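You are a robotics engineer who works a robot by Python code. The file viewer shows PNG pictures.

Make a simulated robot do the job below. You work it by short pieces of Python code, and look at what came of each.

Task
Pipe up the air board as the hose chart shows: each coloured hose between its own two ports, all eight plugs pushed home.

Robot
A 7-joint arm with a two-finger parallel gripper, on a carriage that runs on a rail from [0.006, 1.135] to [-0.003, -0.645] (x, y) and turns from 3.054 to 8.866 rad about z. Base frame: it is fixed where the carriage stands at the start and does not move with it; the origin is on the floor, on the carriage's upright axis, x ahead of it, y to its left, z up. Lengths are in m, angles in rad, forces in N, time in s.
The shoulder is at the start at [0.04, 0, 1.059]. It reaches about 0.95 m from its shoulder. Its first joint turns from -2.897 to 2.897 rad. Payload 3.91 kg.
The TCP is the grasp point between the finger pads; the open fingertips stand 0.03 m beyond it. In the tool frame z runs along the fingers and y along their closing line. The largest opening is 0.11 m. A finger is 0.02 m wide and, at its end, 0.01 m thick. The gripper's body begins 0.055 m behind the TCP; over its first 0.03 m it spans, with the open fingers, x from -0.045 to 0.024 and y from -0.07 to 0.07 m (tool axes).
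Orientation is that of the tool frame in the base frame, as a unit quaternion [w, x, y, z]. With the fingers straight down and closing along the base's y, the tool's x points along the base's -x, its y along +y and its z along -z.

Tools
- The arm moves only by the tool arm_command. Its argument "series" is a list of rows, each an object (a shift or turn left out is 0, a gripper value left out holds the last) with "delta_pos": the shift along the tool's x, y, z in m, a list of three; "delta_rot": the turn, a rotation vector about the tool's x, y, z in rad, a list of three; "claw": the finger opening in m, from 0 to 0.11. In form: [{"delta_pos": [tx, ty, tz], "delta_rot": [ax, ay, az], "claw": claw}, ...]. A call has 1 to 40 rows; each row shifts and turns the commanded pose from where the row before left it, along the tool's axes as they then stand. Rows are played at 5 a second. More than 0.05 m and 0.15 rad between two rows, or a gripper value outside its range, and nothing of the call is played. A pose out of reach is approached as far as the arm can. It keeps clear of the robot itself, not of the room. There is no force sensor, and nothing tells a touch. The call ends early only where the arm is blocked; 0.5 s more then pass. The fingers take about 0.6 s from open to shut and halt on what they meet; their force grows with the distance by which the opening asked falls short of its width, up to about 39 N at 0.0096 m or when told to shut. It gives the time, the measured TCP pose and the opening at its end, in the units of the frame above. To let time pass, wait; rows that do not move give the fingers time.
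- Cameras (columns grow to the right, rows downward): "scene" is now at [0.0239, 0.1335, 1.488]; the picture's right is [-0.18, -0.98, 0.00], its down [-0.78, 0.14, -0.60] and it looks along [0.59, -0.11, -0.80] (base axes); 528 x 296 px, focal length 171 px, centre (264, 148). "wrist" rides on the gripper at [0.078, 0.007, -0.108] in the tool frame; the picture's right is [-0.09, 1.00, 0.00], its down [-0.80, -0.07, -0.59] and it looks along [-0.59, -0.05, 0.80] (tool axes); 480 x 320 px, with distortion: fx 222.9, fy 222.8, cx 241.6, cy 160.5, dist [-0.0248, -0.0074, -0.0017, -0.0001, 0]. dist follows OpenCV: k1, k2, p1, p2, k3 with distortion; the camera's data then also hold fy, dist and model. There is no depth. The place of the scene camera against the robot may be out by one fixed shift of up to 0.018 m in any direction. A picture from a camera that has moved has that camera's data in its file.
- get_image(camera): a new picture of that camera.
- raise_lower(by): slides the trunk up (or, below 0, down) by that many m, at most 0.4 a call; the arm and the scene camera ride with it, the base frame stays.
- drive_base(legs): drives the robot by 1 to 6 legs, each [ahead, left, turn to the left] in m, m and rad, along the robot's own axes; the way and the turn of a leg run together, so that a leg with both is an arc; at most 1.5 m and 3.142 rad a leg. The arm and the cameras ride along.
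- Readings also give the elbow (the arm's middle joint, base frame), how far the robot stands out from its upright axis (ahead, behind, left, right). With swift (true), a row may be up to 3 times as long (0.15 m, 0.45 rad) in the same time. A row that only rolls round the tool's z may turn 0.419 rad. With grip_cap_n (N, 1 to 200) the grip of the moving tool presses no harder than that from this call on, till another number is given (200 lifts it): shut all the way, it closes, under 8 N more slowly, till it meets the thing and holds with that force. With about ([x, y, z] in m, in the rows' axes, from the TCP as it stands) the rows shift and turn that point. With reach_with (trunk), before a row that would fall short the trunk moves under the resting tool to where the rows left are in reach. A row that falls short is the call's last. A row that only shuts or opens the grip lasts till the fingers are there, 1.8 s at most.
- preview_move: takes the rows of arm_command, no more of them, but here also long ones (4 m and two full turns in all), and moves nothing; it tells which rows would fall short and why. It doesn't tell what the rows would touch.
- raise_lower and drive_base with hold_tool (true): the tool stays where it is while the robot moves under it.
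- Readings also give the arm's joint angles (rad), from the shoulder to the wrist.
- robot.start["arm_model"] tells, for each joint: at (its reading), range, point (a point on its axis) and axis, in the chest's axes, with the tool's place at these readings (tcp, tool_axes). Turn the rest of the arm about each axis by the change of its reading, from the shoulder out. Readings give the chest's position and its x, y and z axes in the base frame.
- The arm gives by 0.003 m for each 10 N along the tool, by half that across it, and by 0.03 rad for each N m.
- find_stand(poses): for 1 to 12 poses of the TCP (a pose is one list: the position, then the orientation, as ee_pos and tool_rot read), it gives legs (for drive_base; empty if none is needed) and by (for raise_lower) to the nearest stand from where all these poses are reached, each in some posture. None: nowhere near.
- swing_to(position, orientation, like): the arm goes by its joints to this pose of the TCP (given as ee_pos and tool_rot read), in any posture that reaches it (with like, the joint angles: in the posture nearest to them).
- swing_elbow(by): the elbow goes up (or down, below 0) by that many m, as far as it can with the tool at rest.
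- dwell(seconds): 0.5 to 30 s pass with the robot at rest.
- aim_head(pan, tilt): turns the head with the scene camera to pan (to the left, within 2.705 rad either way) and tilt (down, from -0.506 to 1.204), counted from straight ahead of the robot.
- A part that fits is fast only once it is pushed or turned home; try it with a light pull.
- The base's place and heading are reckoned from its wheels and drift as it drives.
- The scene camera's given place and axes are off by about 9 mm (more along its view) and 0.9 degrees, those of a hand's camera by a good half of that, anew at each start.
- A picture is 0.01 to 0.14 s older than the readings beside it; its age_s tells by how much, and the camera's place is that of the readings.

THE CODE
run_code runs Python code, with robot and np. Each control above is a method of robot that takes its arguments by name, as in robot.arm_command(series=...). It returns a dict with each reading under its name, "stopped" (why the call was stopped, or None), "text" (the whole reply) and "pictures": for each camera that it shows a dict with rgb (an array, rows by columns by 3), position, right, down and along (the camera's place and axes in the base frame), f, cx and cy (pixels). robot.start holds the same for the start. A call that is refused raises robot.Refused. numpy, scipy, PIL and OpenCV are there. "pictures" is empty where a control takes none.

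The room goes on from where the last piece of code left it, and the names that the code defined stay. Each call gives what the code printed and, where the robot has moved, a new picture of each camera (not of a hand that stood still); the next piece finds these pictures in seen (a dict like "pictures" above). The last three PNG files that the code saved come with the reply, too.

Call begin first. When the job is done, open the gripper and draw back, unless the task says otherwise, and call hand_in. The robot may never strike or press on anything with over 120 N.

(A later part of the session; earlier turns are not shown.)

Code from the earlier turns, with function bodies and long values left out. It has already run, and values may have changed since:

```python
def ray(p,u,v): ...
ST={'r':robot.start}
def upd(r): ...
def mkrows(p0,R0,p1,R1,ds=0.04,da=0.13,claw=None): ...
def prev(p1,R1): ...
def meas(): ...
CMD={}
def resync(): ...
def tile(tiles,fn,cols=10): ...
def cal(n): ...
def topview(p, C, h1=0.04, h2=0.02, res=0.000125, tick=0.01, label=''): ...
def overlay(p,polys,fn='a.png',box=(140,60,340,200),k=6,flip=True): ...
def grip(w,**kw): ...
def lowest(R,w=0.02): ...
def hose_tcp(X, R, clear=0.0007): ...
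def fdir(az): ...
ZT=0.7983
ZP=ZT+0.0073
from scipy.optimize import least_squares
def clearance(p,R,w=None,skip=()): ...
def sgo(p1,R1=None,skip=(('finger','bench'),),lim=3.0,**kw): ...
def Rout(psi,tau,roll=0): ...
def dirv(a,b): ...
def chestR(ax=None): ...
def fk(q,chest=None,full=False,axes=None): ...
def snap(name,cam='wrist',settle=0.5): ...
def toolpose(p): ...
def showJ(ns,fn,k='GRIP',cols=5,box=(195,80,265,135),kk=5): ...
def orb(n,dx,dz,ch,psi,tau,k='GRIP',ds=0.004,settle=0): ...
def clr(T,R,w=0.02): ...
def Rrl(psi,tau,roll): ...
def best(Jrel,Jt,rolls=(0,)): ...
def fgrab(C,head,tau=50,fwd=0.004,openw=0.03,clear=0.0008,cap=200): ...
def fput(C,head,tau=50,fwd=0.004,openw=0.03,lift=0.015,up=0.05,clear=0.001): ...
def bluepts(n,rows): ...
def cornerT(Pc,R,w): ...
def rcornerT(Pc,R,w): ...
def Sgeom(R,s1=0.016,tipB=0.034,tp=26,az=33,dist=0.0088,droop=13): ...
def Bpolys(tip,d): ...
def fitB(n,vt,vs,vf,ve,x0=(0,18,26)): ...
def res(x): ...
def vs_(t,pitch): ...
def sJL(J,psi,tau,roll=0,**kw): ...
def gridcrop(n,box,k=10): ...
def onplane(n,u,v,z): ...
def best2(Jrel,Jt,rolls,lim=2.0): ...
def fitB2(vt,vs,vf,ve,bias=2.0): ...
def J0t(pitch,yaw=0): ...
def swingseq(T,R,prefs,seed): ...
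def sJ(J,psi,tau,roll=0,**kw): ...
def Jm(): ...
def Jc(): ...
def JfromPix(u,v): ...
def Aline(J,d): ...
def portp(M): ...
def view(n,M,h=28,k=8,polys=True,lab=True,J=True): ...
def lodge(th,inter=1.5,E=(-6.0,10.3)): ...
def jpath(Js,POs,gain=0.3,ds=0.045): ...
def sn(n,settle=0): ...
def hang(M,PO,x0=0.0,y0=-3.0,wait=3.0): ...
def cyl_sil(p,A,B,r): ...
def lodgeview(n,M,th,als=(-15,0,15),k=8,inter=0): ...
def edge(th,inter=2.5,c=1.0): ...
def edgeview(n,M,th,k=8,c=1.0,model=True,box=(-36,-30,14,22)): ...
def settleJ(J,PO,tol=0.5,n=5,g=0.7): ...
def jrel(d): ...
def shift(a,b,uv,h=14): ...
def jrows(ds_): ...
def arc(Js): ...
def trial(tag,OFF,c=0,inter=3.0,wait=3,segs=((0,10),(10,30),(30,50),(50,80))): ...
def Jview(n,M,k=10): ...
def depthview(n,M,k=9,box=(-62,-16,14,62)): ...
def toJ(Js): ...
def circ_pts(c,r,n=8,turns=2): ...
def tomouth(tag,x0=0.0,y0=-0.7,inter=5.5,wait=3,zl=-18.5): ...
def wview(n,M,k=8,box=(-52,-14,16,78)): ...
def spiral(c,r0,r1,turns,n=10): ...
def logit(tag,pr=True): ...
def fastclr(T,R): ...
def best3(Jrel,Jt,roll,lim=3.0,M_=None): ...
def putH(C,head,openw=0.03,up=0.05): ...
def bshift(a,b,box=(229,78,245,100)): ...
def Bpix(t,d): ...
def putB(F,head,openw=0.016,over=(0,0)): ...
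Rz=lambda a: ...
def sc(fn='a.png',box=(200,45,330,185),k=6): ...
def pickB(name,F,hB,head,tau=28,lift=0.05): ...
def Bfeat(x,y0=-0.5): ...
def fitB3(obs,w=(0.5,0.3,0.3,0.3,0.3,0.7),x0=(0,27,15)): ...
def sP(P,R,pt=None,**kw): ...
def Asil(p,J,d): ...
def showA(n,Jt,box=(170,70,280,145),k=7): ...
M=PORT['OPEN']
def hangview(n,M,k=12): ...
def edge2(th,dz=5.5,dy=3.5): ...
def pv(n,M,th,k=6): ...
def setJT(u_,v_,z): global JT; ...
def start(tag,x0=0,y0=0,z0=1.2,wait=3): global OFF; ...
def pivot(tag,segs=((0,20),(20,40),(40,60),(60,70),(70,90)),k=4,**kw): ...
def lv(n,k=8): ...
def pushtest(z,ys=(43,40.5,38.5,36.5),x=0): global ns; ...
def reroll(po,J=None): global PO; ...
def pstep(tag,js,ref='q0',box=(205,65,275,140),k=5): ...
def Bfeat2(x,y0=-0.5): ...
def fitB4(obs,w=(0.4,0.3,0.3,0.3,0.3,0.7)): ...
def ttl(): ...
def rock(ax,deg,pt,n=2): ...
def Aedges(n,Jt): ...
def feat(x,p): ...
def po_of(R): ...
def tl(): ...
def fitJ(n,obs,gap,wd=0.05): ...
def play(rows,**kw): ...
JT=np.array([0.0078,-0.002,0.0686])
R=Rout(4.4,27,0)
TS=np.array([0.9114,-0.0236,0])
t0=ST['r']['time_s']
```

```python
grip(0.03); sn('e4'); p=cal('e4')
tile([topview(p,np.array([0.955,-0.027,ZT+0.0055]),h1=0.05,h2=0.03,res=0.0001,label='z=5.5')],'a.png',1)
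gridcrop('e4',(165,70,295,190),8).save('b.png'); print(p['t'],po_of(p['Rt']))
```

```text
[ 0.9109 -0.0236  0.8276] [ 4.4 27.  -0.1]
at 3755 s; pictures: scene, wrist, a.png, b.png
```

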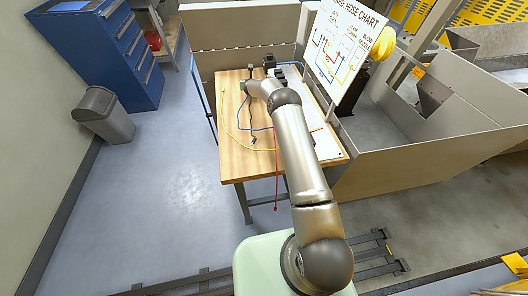

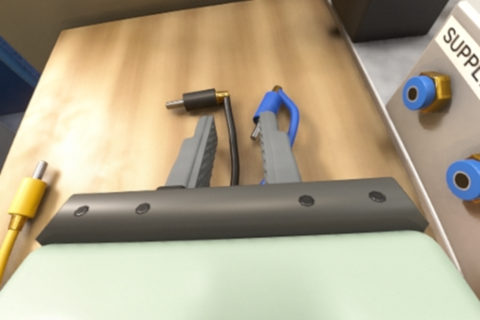

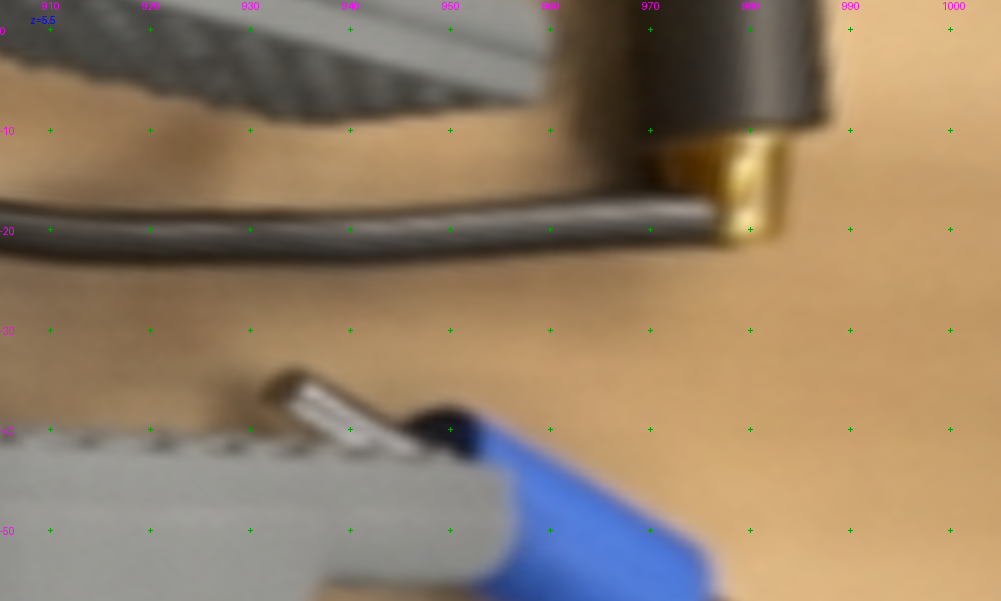

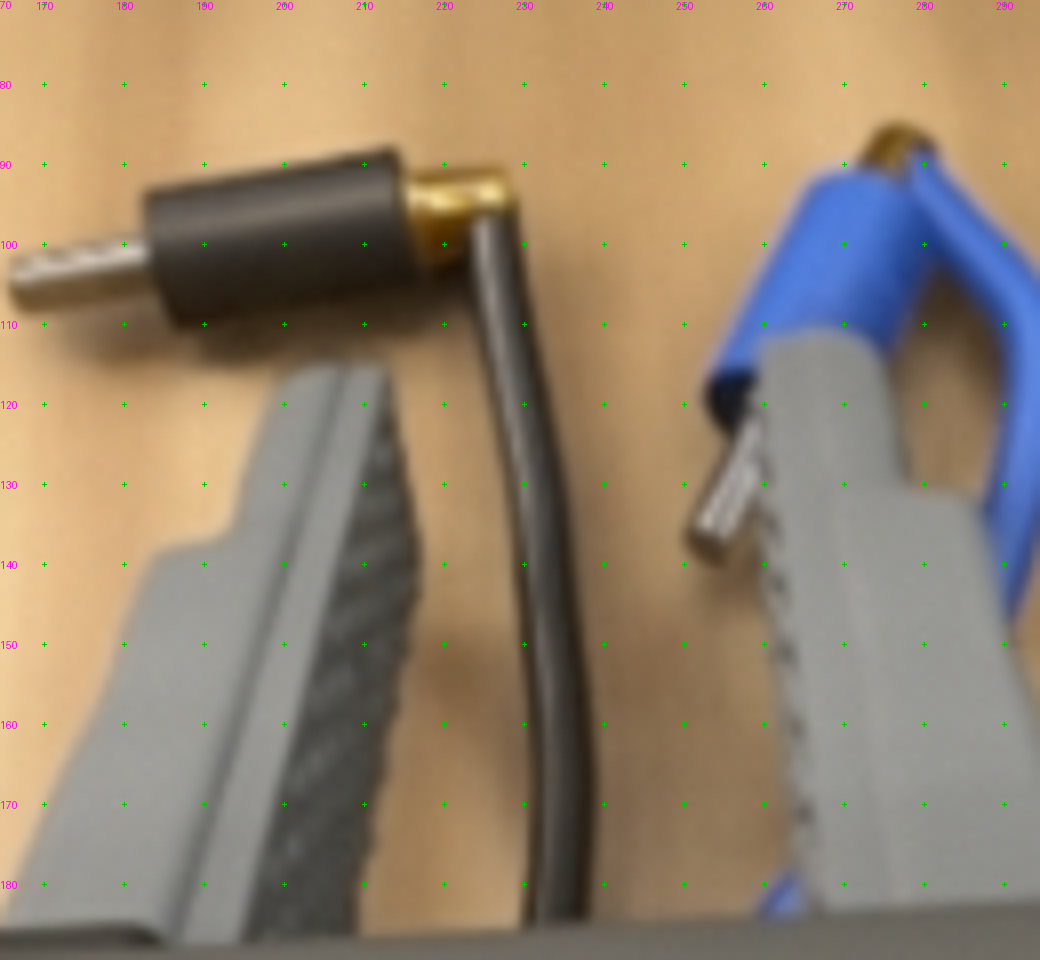

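```python
sgo(TS+[-0.012,0,0.016],R,ds=0.004); sgo(TS+[-0.01,-0.003,0.03],R,ds=0.01,claw=0.07); grip(0.075); upd(robot.dwell(seconds=1)); sn('e5'); p=cal('e5')
topview(p,np.array([0.955,-0.032,ZP]),h1=0.05,h2=0.04,res=0.0001,label='z=ZP').save('a.png')
```

```text
at 3760 s; pictures: scene, wrist, a.png
```

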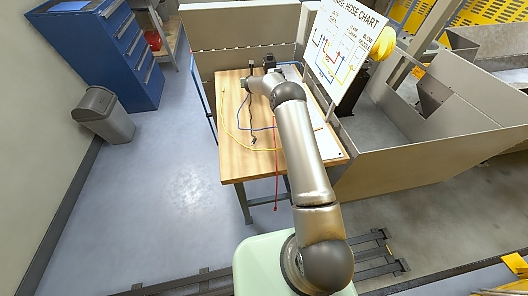

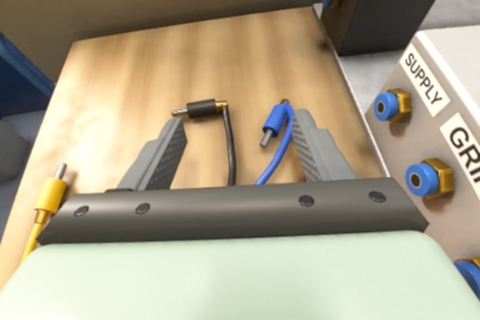

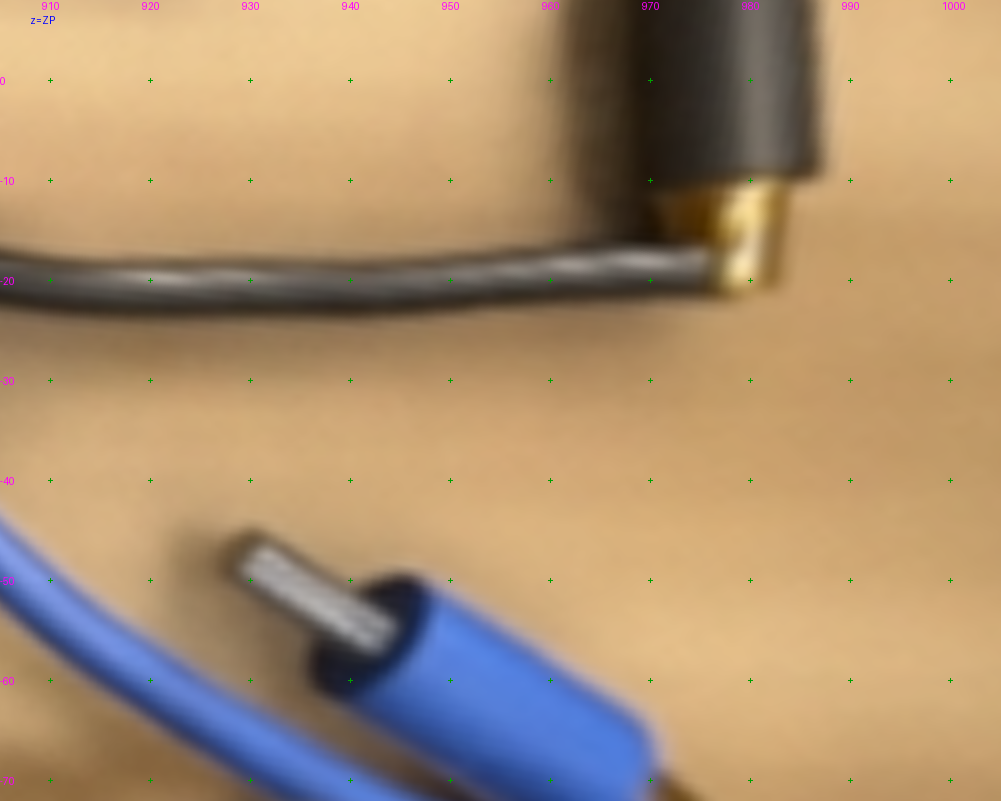

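```python
F=np.array([0.9423,-0.0556,0]); f=fdir(-32); l=np.array([-f[1],f[0],0]); RB=Rout(32,28)
T0=hose_tcp(F-0.030*f+0.003*l,RB,0.001); print(T0,clearance(T0,RB,0.0)[:3],prev(T0,RB))
sgo(T0+[0,0,0.03],RB,ds=0.015,da=0.1,claw=0.0); grip(0.0); sgo(T0+[0,0,0.008],RB,ds=0.008); sn('f0'); sgo(T0,RB,ds=0.003); grip(0.011); sgo(T0-0.003*l,RB,ds=0.002); sn('f1')
print(((meas()[0]-CMD['p'])*1000).round(1))
tile([gridcrop(n,(180,60,300,190),6) for n in ('f0','f1')],'a.png',2)
```

```text
[ 0.9    -0.0256  0.8222] [(1.0, 'finger', 'bench'), (10.0, 'body', 'bench'), (37.6, 'wrist', 'bench')] every row is in reach
[ 0.9  0.9 -0.4]
at 3765 s; pictures: scene, wrist, a.png
```

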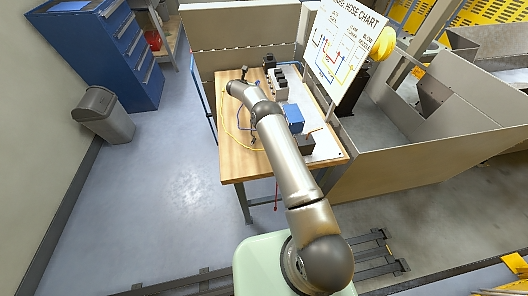

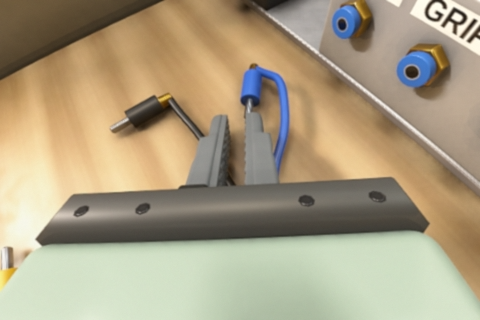

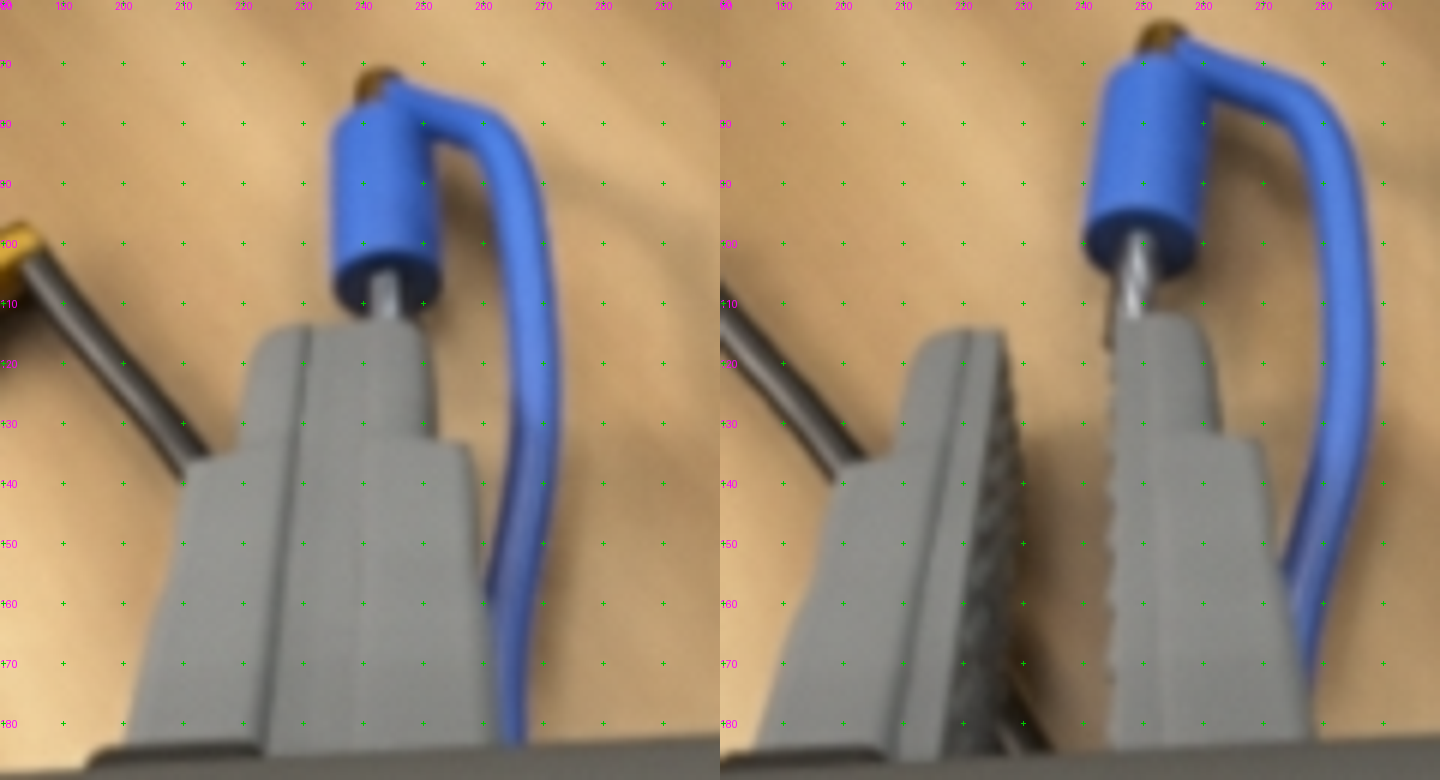

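```python
p=cal('f1')
def onz(p,u_,v_,z):
    o,r_=ray(p,u_,v_); return o+r_*(z-o[2])/r_[2]
Fs=onz(p,249.4,100.2,ZP); Fe=onz(p,253.3,67.5,ZP); print(Fs,Fe,np.degrees(np.arctan2(*(Fe-Fs)[1::-1])))
C0=CMD['p']+RB@np.array([-0.01,0,0.03]); print('rel',(Fs-C0)@f*1000,(Fs-C0)@l*1000)
T1=CMD['p']+0.011*f-0.008*l; sgo(T1,RB,ds=0.003,claw=0.014); sn('f2'); gridcrop('f2',(180,60,300,190),6).save('a.png')
p=cal('f2')
```

```text
[ 0.938  -0.0623  0.8056] [ 0.9643 -0.0843  0.8056] -40.025220485162755
rel 29.846664746453783 -8.343810042428878
at 3766 s; pictures: scene, wrist, a.png
```

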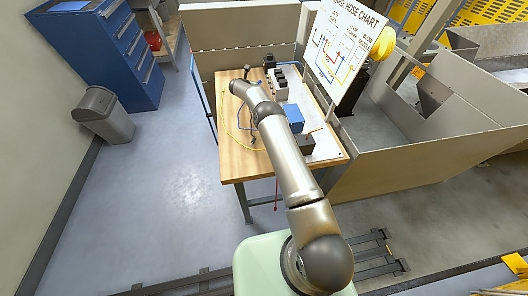

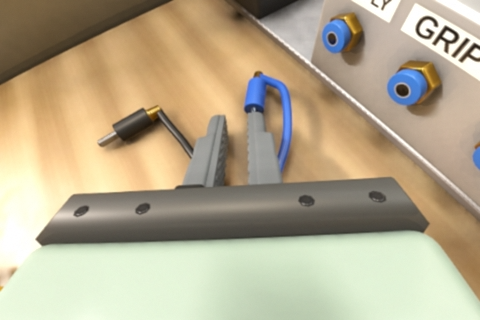

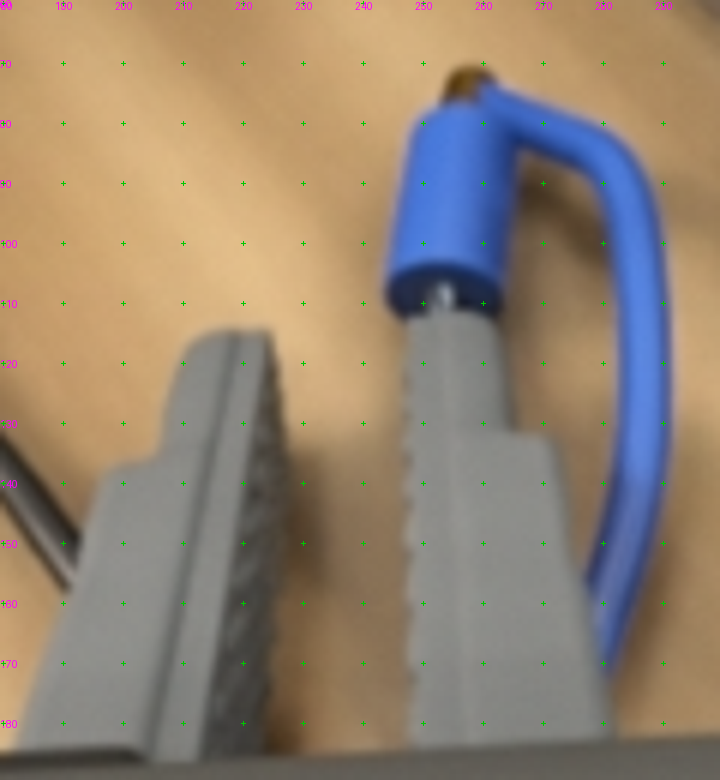

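```python
sgo(CMD['p']-0.003*f+0.002*l+[0,0,0.004],RB,ds=0.003); sgo(CMD['p']+[0,0,0.022],RB,ds=0.006); sgo(CMD['p']-0.03*f-0.005*l,RB,ds=0.01); upd(robot.dwell(seconds=2)); sn('f3'); p=cal('f3')
topview(p,np.array([0.935,-0.055,ZP]),h1=0.055,h2=0.05,res=0.0001,label='z=ZP').save('a.png')
```

```text
at 3771 s; pictures: scene, wrist, a.png
```

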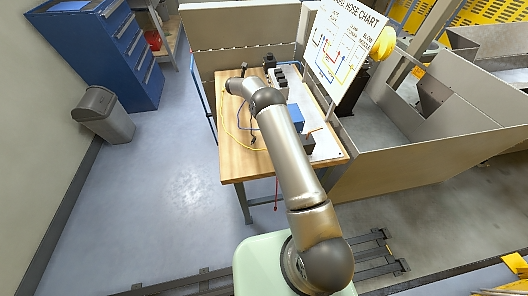

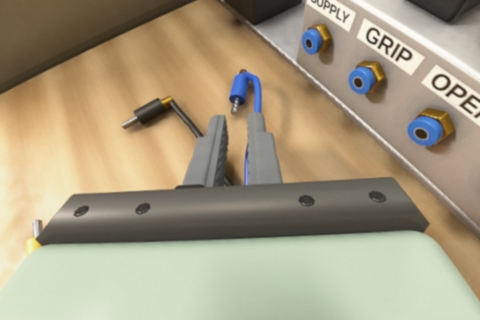

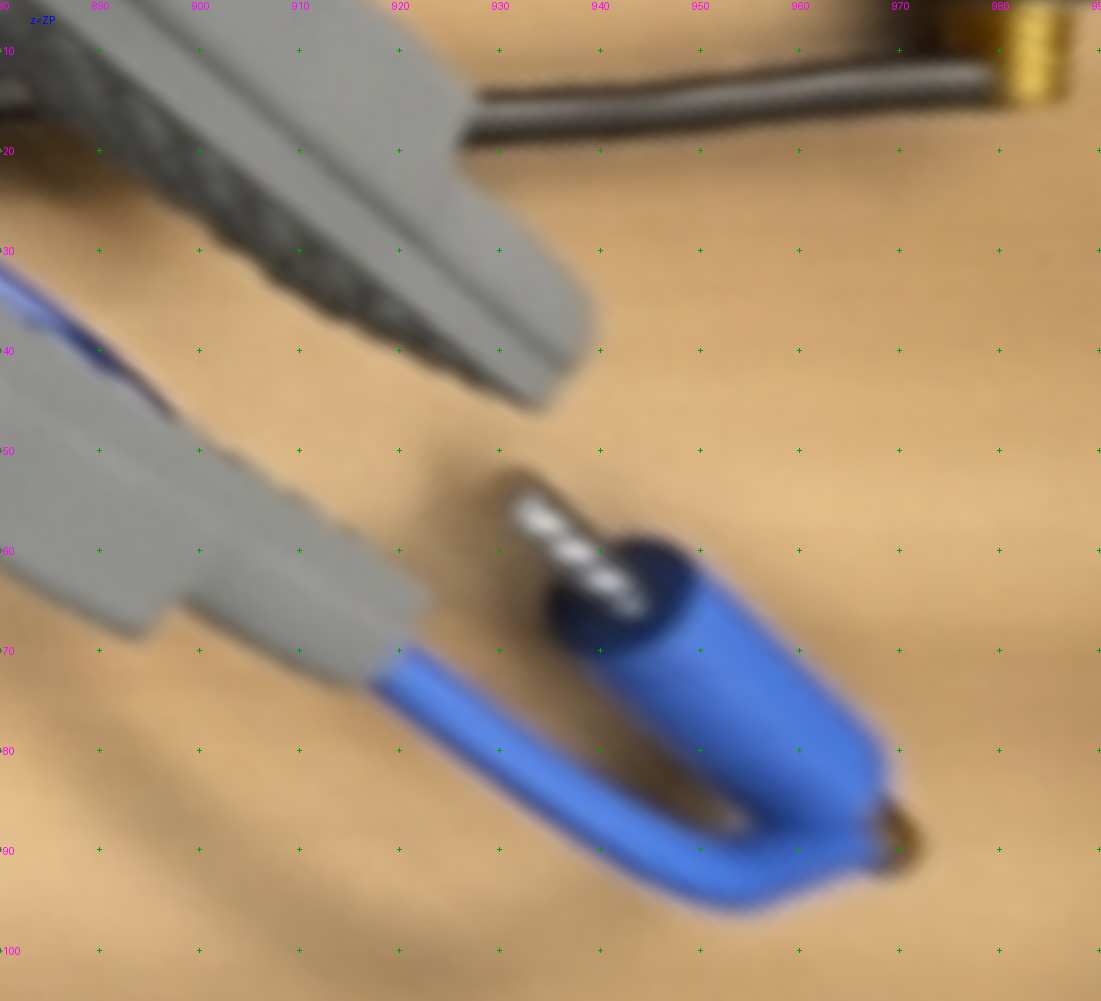

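```python
F=np.array([0.9425,-0.0648,ZP]); Cs=F-0.007*fdir(-42); F2=Cs+0.007*f
T=hose_tcp(F2-0.0085*f,RB,0.0007); print(prev(T+0.002*f,RB))
sgo(T-f*0.008+[0,0,0.03],RB,ds=0.015,claw=0.018); sgo(T-f*0.006+[0,0,0.012],RB,ds=0.006); sn('f4'); sgo(T-f*0.005+[0,0,0.004],RB,ds=0.004); sn('f5')
tile([gridcrop(n,(180,60,300,190),6) for n in ('f4','f5')],'a.png',2)
```

```text
every row is in reach
at 3774 s; pictures: scene, wrist, a.png
```

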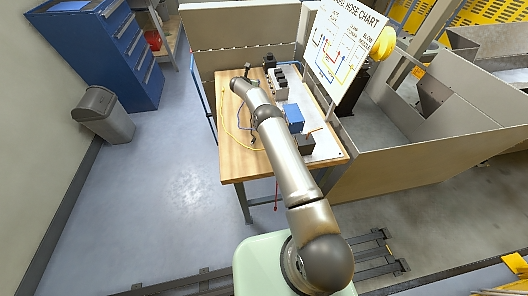

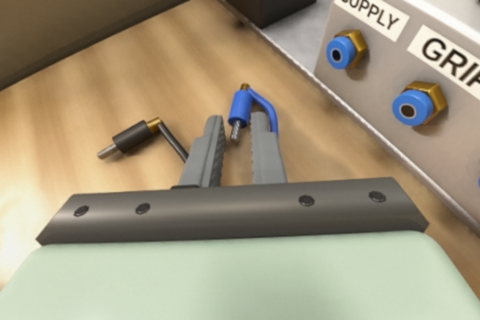

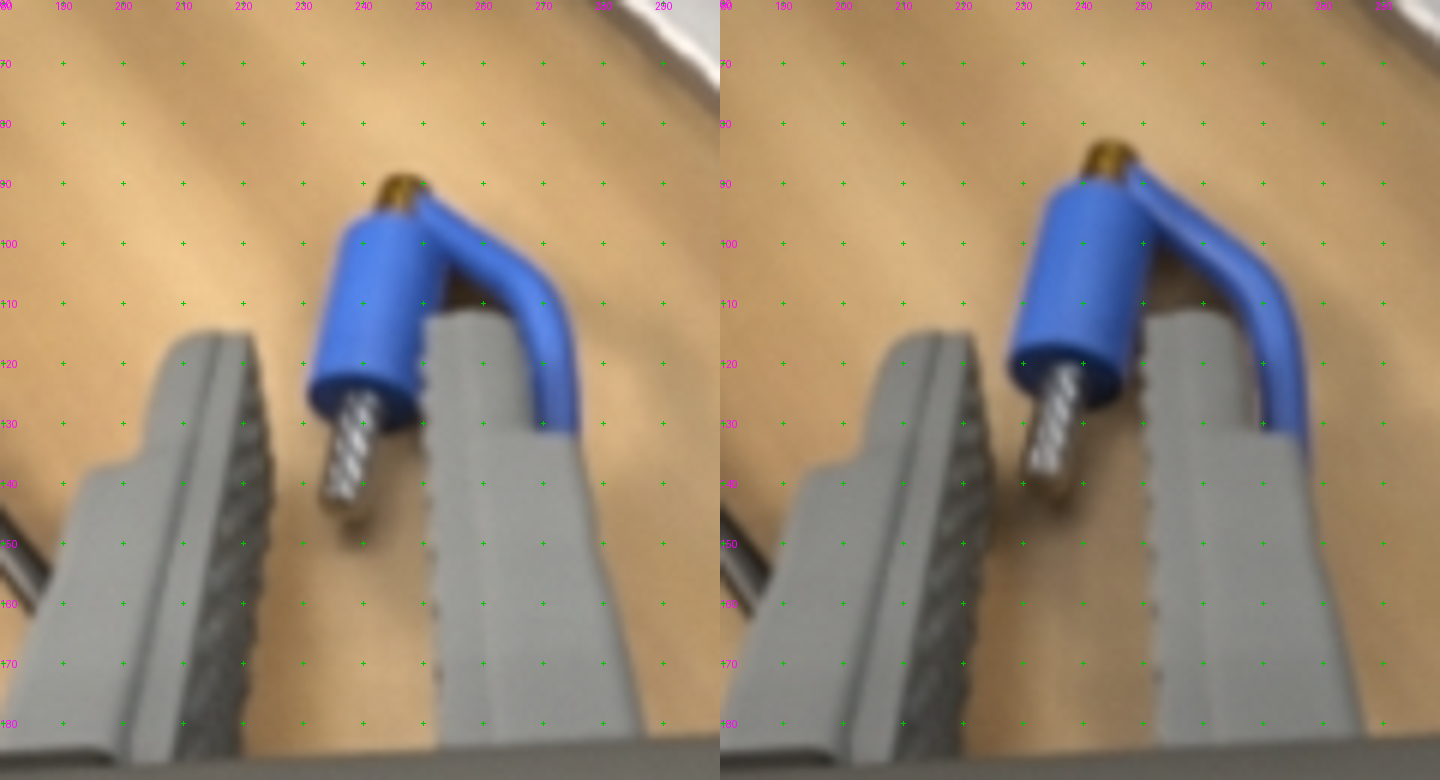

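```python
sgo(T-f*0.002,RB,ds=0.003); grip(0.0085); sgo(T+f*0.003,RB,ds=0.002); sn('f6'); grip(0.0,grip_cap_n=200); print('w',ST['r']['grip_width']); sn('f7')
sgo(T+[0,0,0.03],RB,ds=0.01); sn('f8')
tile([gridcrop(n,(200,60,285,160),6) for n in ('f6','f7','f8')],'a.png',3)
```

```text
w 0.0042
at 3779 s; pictures: scene, wrist, a.png
```

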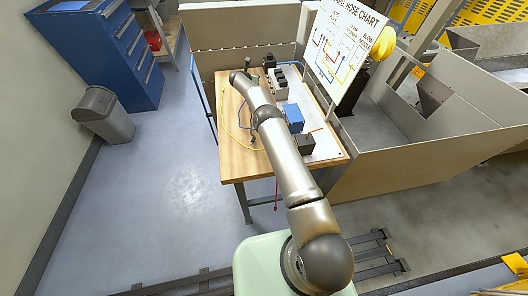

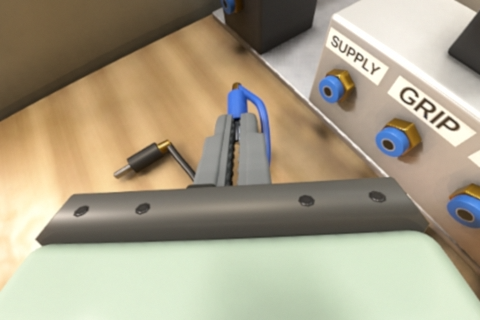

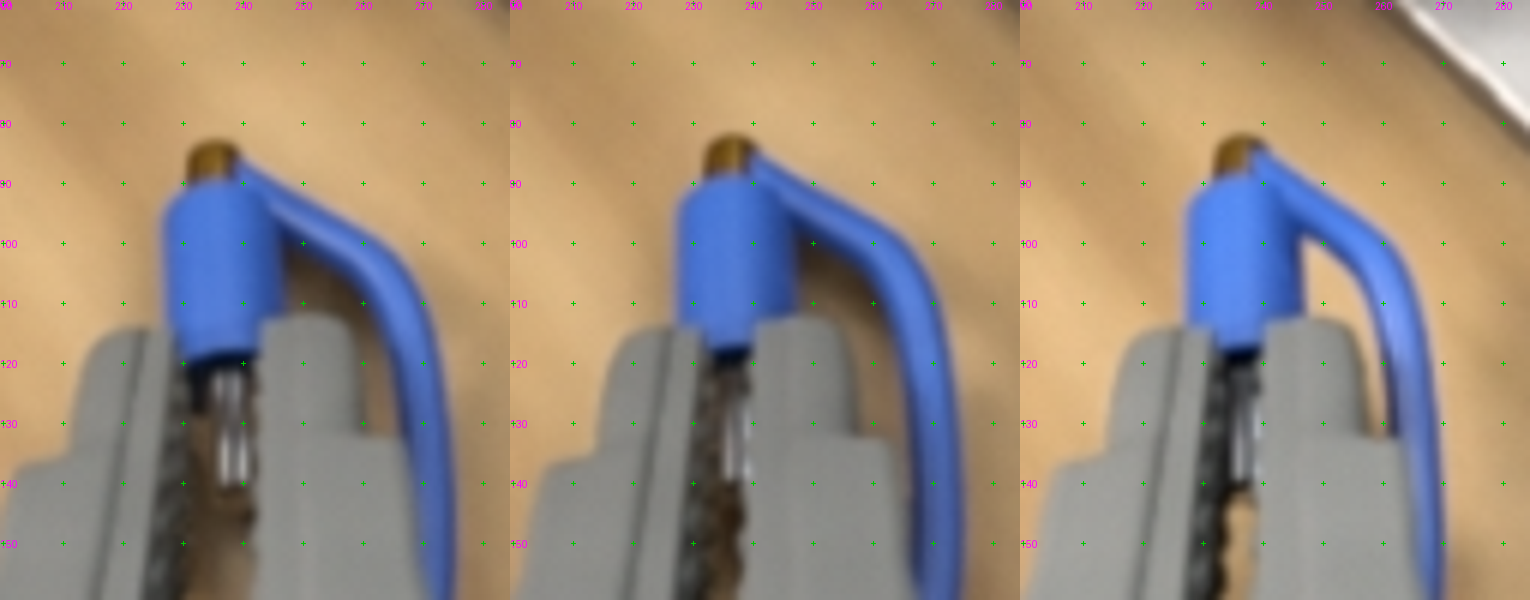

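```python
p=cal('f7'); tp=lambda X:(p['Rt'].T@(X-p['t'])*1000).round(1)
print('true: shoulder top',tp(onz(p,236.5,117.2,ZP+0.00735)),'rim top',tp(onz(p,237,88.3,ZP+0.00735)),'ferr top',tp(onz(p,237,81.6,ZP+0.0033)),'tip top',tp(onz(p,237,139.7,ZP+0.003)))
fitB4((139.7,117.2,88.3,81.6,19.8,122.5),w=(0.4,0.3,0.3,0.3,0.5,30))
R=Rout(-3,27,0)
sgo([0.905,-0.045,0.855],R,ds=0.012,da=0.1); upd(robot.dwell(seconds=0.5)); sn('g0')
sgo([0.905,0.012,0.860],R,ds=0.015); upd(robot.dwell(seconds=0.5)); sn('g1')
tile([topview(cal(n),np.array([0.95,-0.014,ZT+0.004]),h1=0.05,h2=0.018,res=0.00008,label=n) for n in ('g0','g1')],'a.png',1)
```

```text
true: shoulder top [ 6.7 -0.  31.9] rim top [19.1  0.9 54.9] ferr top [20.6  0.7 66.2] tip top [-4.4 -0.4 20.3]
tip [-9.4 25.5] pitch 30.0 res [ 0.3 -0.3  0.3 -0.2 -0.1  0. ] sd [1.5 2.8 1.2] end [16.9 -0.5 71. ] rim+3 [ 2.7 -0.5 67.1]
at 3783 s; pictures: scene, wrist, a.png
```

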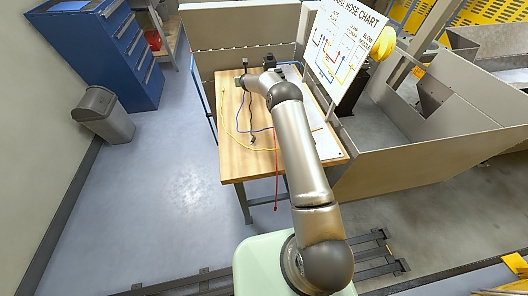

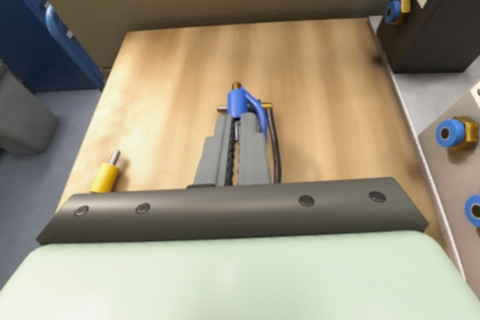

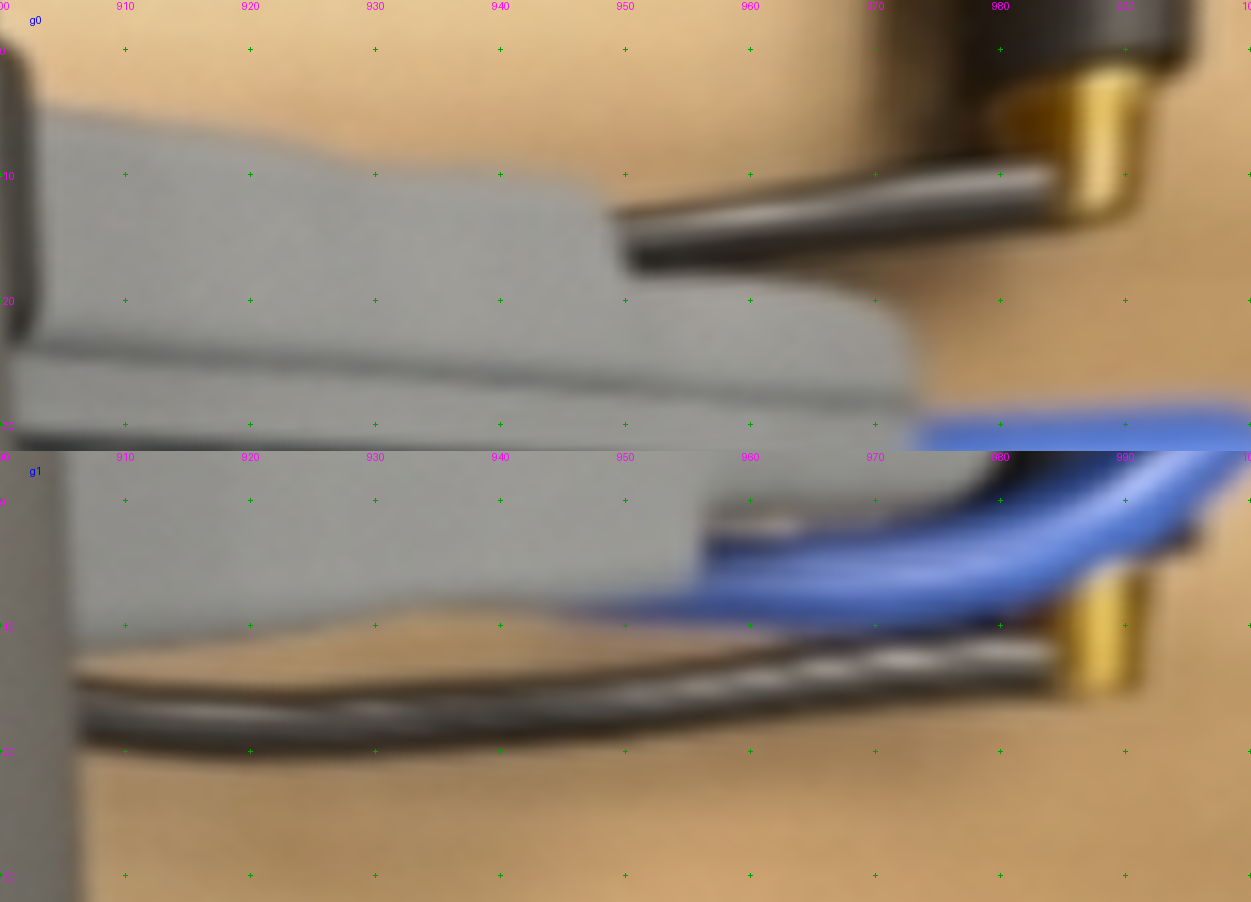

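```python
R=Rout(-5,27,0); TS=hose_tcp(np.array([0.9384,-0.0166]),R,0.0007); print(TS)
sgo(TS+[0,0,0.03],R,ds=0.012); sgo(TS+[0,0,0.016],R,ds=0.005); sgo(TS+[0,0,0.011],R,ds=0.003,blend=0.6); sgo(TS+[0,0,0.0095],R,ds=0.003,blend=0.6); sn('g2'); print(((meas()[0]-TS)*1000).round(1))
p=cal('g2'); hl=np.array([[0.92,-0.0177,ZT+0.003],[0.93,-0.0175,ZT+0.003],[0.94,-0.0165,ZT+0.003],[0.95,-0.0155,ZT+0.004],[0.9846,-0.012,ZP]])
print([(p['Rt'].T@(h-p['t'])*1000).round(1) for h in hl])
tile([overlay(p,[(hl+[0,s*0.003,0],(255,0,0)) for s in (1,-1)],None,box=(205,70,275,185),k=8,flip=False),gridcrop('g2',(205,70,275,185),8)],'a.png',2)
```

```text
[ 0.9163 -0.0185  0.8215]
[ 0.2 -0.4  9.9]
[array([-25.3,  -0.8,  16.8]), array([-20.7,  -0.1,  25.7]), array([-16.2,  -0.2,  34.7]), array([-10.7,  -0.3,  43.2]), array([ 8. , -0.8, 72.7])]
at 3787 s; pictures: scene, wrist, a.png
```

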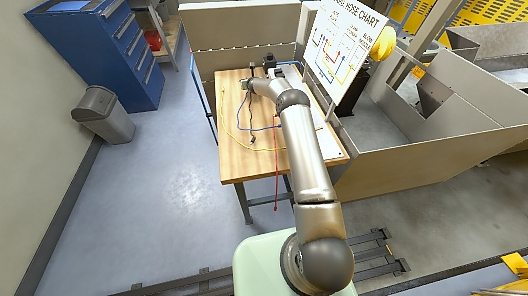

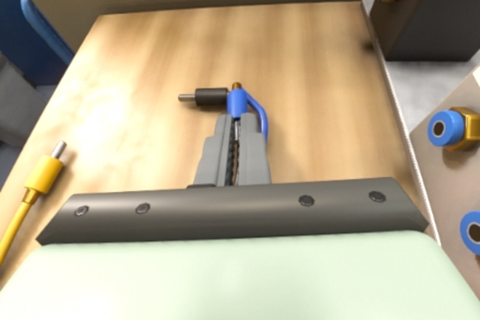

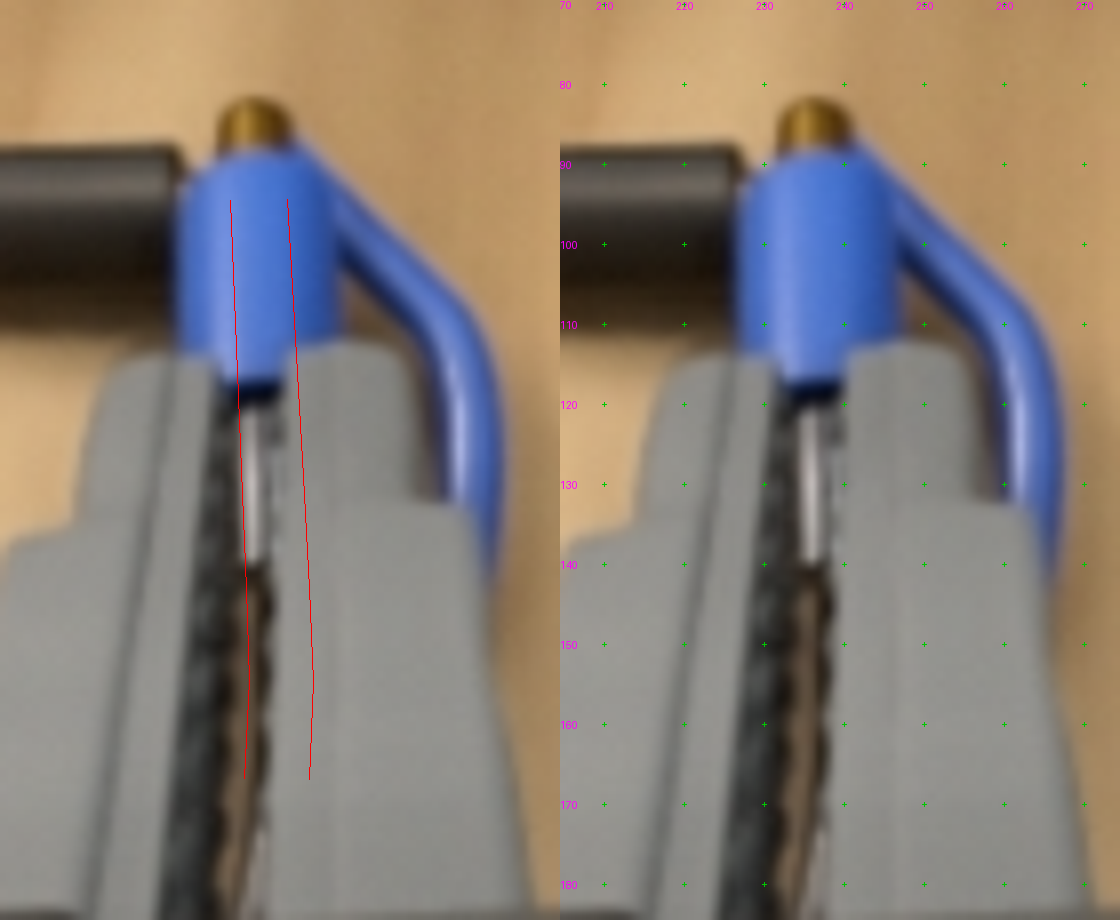

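```python
TS=TS+[0,-0.0006,0]
sgo(TS+[0,0,0.0075],R,ds=0.003,blend=0.6); print(((meas()[0]-TS)*1000).round(1))
rows=[{'claw':0.0076}]+mkrows(CMD['p'],CMD['R'],TS,R,0.004,0.1)
play(rows); CMD['p']=TS.copy(); CMD['R']=R; sn('g3'); print(((meas()[0]-TS)*1000).round(1),ST['r']['grip_width'])
gridcrop('g3',(190,65,280,185),8).save('a.png')
```

```text
[-0.1  0.2  7.3]
[ 0.6 -0.6  1.2] 0.0075
at 3793 s; pictures: scene, wrist, a.png
```

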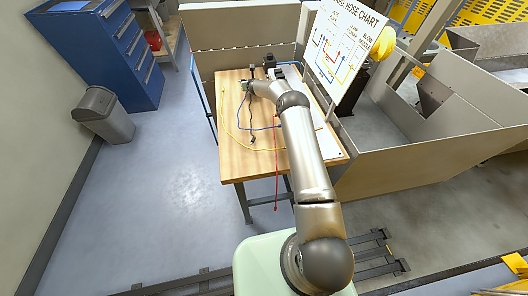

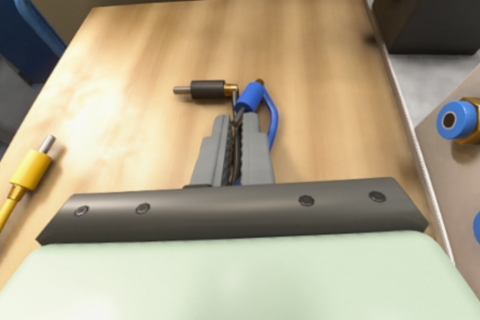

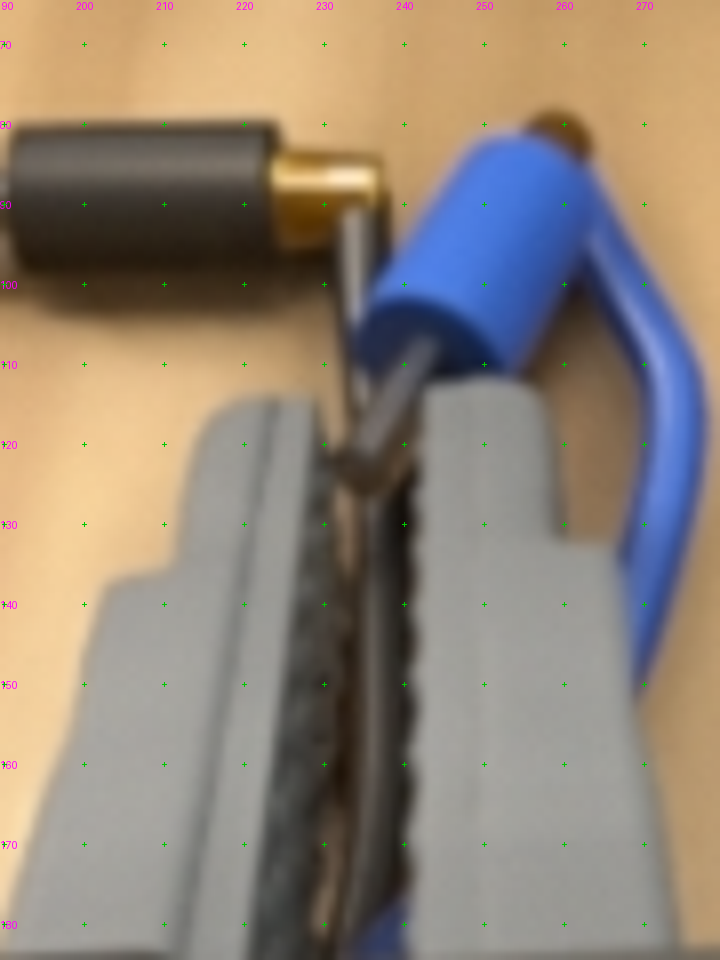

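```python
grip(0.0,grip_cap_n=5); upd(robot.dwell(seconds=1)); sn('g4'); print(ST['r']['grip_width']); grip(0.0,grip_cap_n=200); sn('g5'); print(ST['r']['grip_width'])
tile([gridcrop(n,(190,60,280,160),8) for n in ('g4','g5')],'a.png',2)
```

```text
0.0059
0.005
at 3795 s; pictures: scene, wrist, a.png
```

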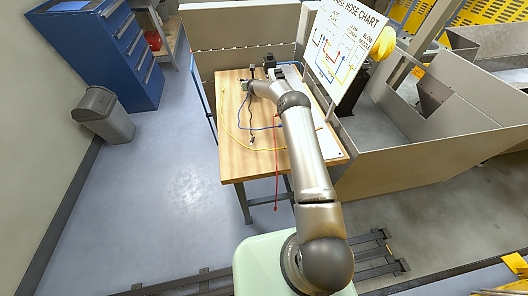

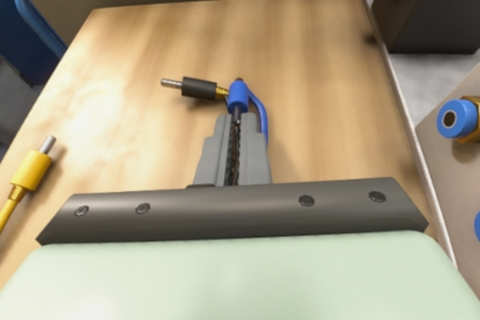

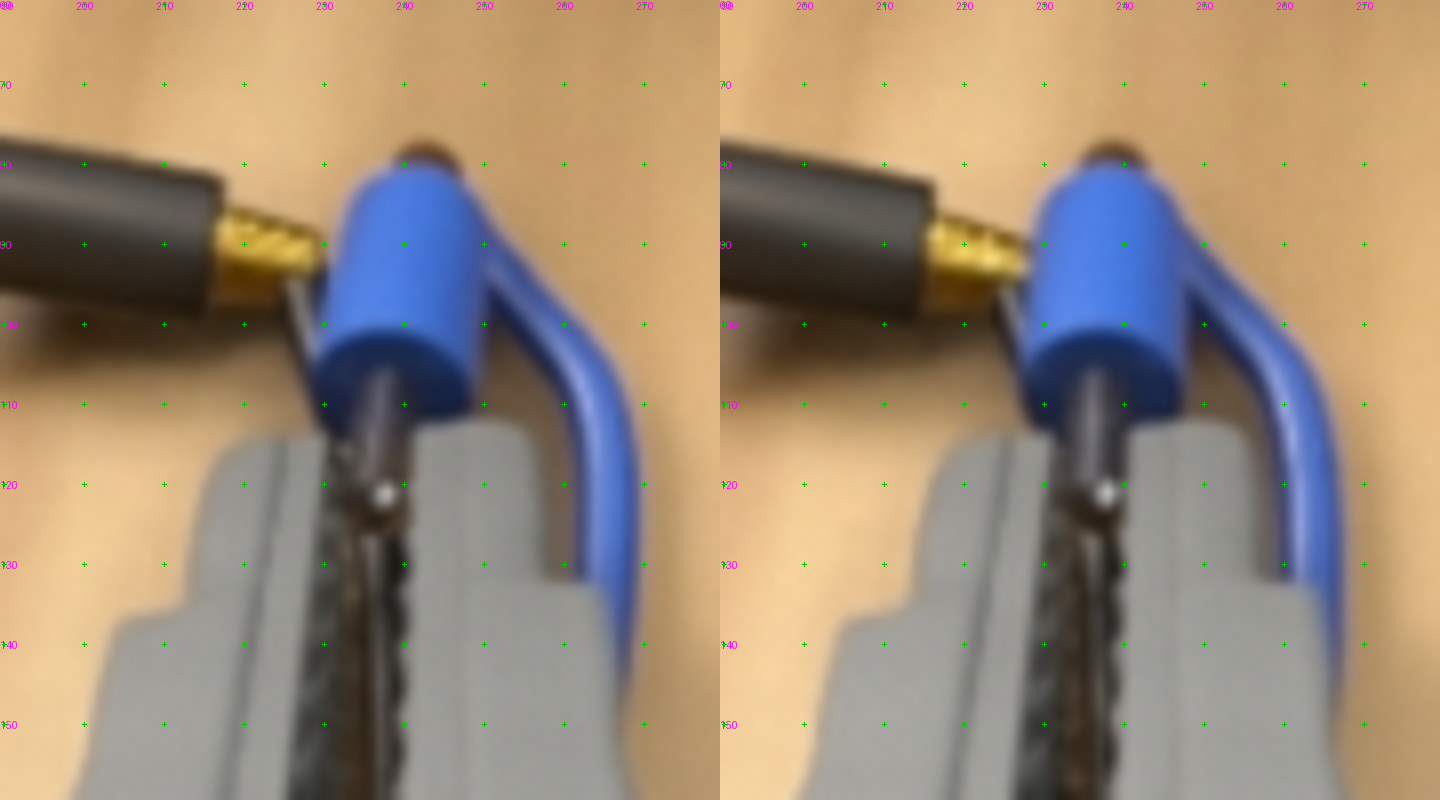

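```python
def fitB5(obs,w=(0.4,0.3,0.3,0.3,0.5,1.0),z0=None):
    # the fit reads about 3.8 mm too far along the view; take that off
    r=least_squares(lambda x:np.r_[(Bfeat2(x)-np.array(obs))/np.array(w)],(0,20,20)); z=r.x[1]-3.8 if z0 is None else z0
    r=least_squares(lambda x:(Bfeat2([x[0],z,x[1]])-np.array(obs))[:4]/np.array(w[:4]),(0,20)); x=np.array([r.x[0],z,r.x[1]]); d=dirv(x[2],0); t=np.array([x[0],-0.5,x[1]])/1000; nn=np.array([d[2],0,-d[0]])
    print('tip',x[:2].round(1),'pitch',x[2].round(1),'res',r.fun.round(1),'end',((t+0.0525*d)*1000).round(1),'rim+3',((t+0.042*d-nn*0.01035)*1000).round(1)); return t,d
sgo(TS+[0,0.004,0.012],R,ds=0.004); sgo(TS+[0,0.02,0.04],R,ds=0.008); sgo(TS+[0,0.03,0.075],R,ds=0.012); upd(robot.dwell(seconds=2)); sn('g6'); print(ST['r']['grip_width'])
JT=np.array([0.008,-0.005,0.074])
reroll((20,30,-45),J=(70,100,35)); reroll((40,45,-90),J=(0,85,30)); toJ([(0,85,12)]); upd(robot.dwell(seconds=4)); sn('g7')
tile([gridcrop(n,(185,60,270,140),9) for n in ('g6','g7')],'a.png',2)
```

```text
0.005
at 3812 s; pictures: scene, wrist, a.png
```

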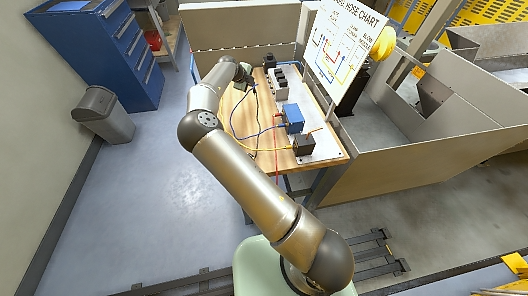

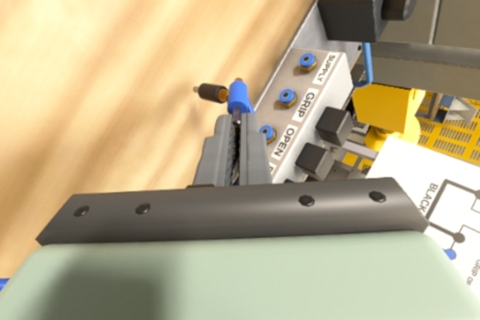

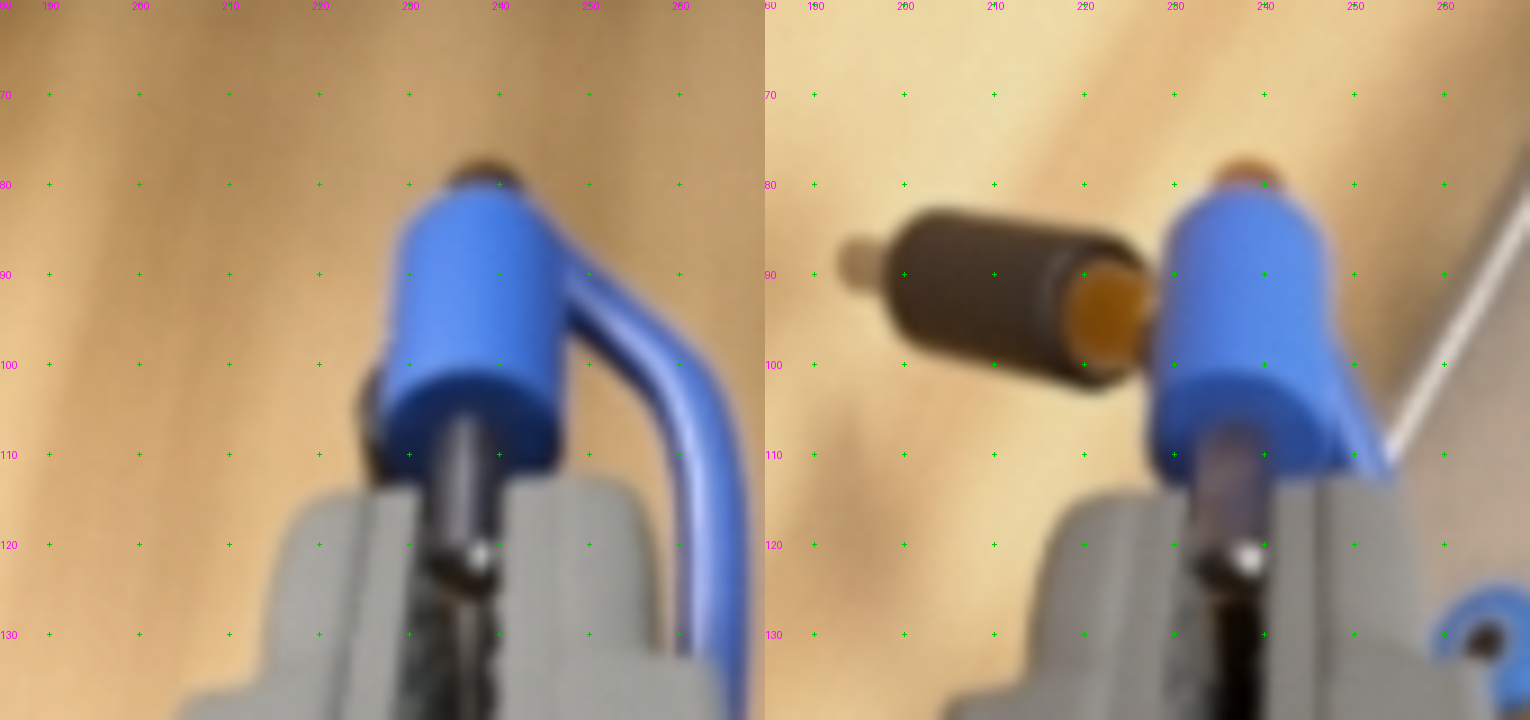

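```python
print(np.round(ST['r']['joint angles'],2),ST['r']['elbow'],((Jm()-M)*1000).round(1))
Bt,Bd=fitB5((121.3,100.8,79.8,77.3,19.6,109.5))
ims=[]
for i,z in enumerate((3,0,-3,-6)):
    toJ([(0,85,z)]); n='c%d'%(i+1); sn(n); ims.append(gridcrop(n,(185,70,245,115),11)); p=cal(n); print(n,((p['t']+p['Rt']@JT-M)*1000).round(1))
toJ([(0,85,15)]); tile(ims,'a.png',2)
```

```text
[-0.77  1.15 -1.2   1.21  0.61  0.7   2.18] [0.3155, 0.1629, 1.1019] [-0.3 84.3 10.9]
tip [ 5.3 23.6] pitch 14.8 res [-0.2  0.1  0.3 -0.3] end [18.7 -0.5 74.4] rim+3 [ 6.  -0.5 66.9]
c1 [-0.8 86.3  2.9]
c2 [ 0.  84.2 -0.5]
c3 [-0.2 84.1 -4.8]
c4 [-0.6 84.8 -5.2]
at 3816 s; pictures: scene, wrist, a.png
```

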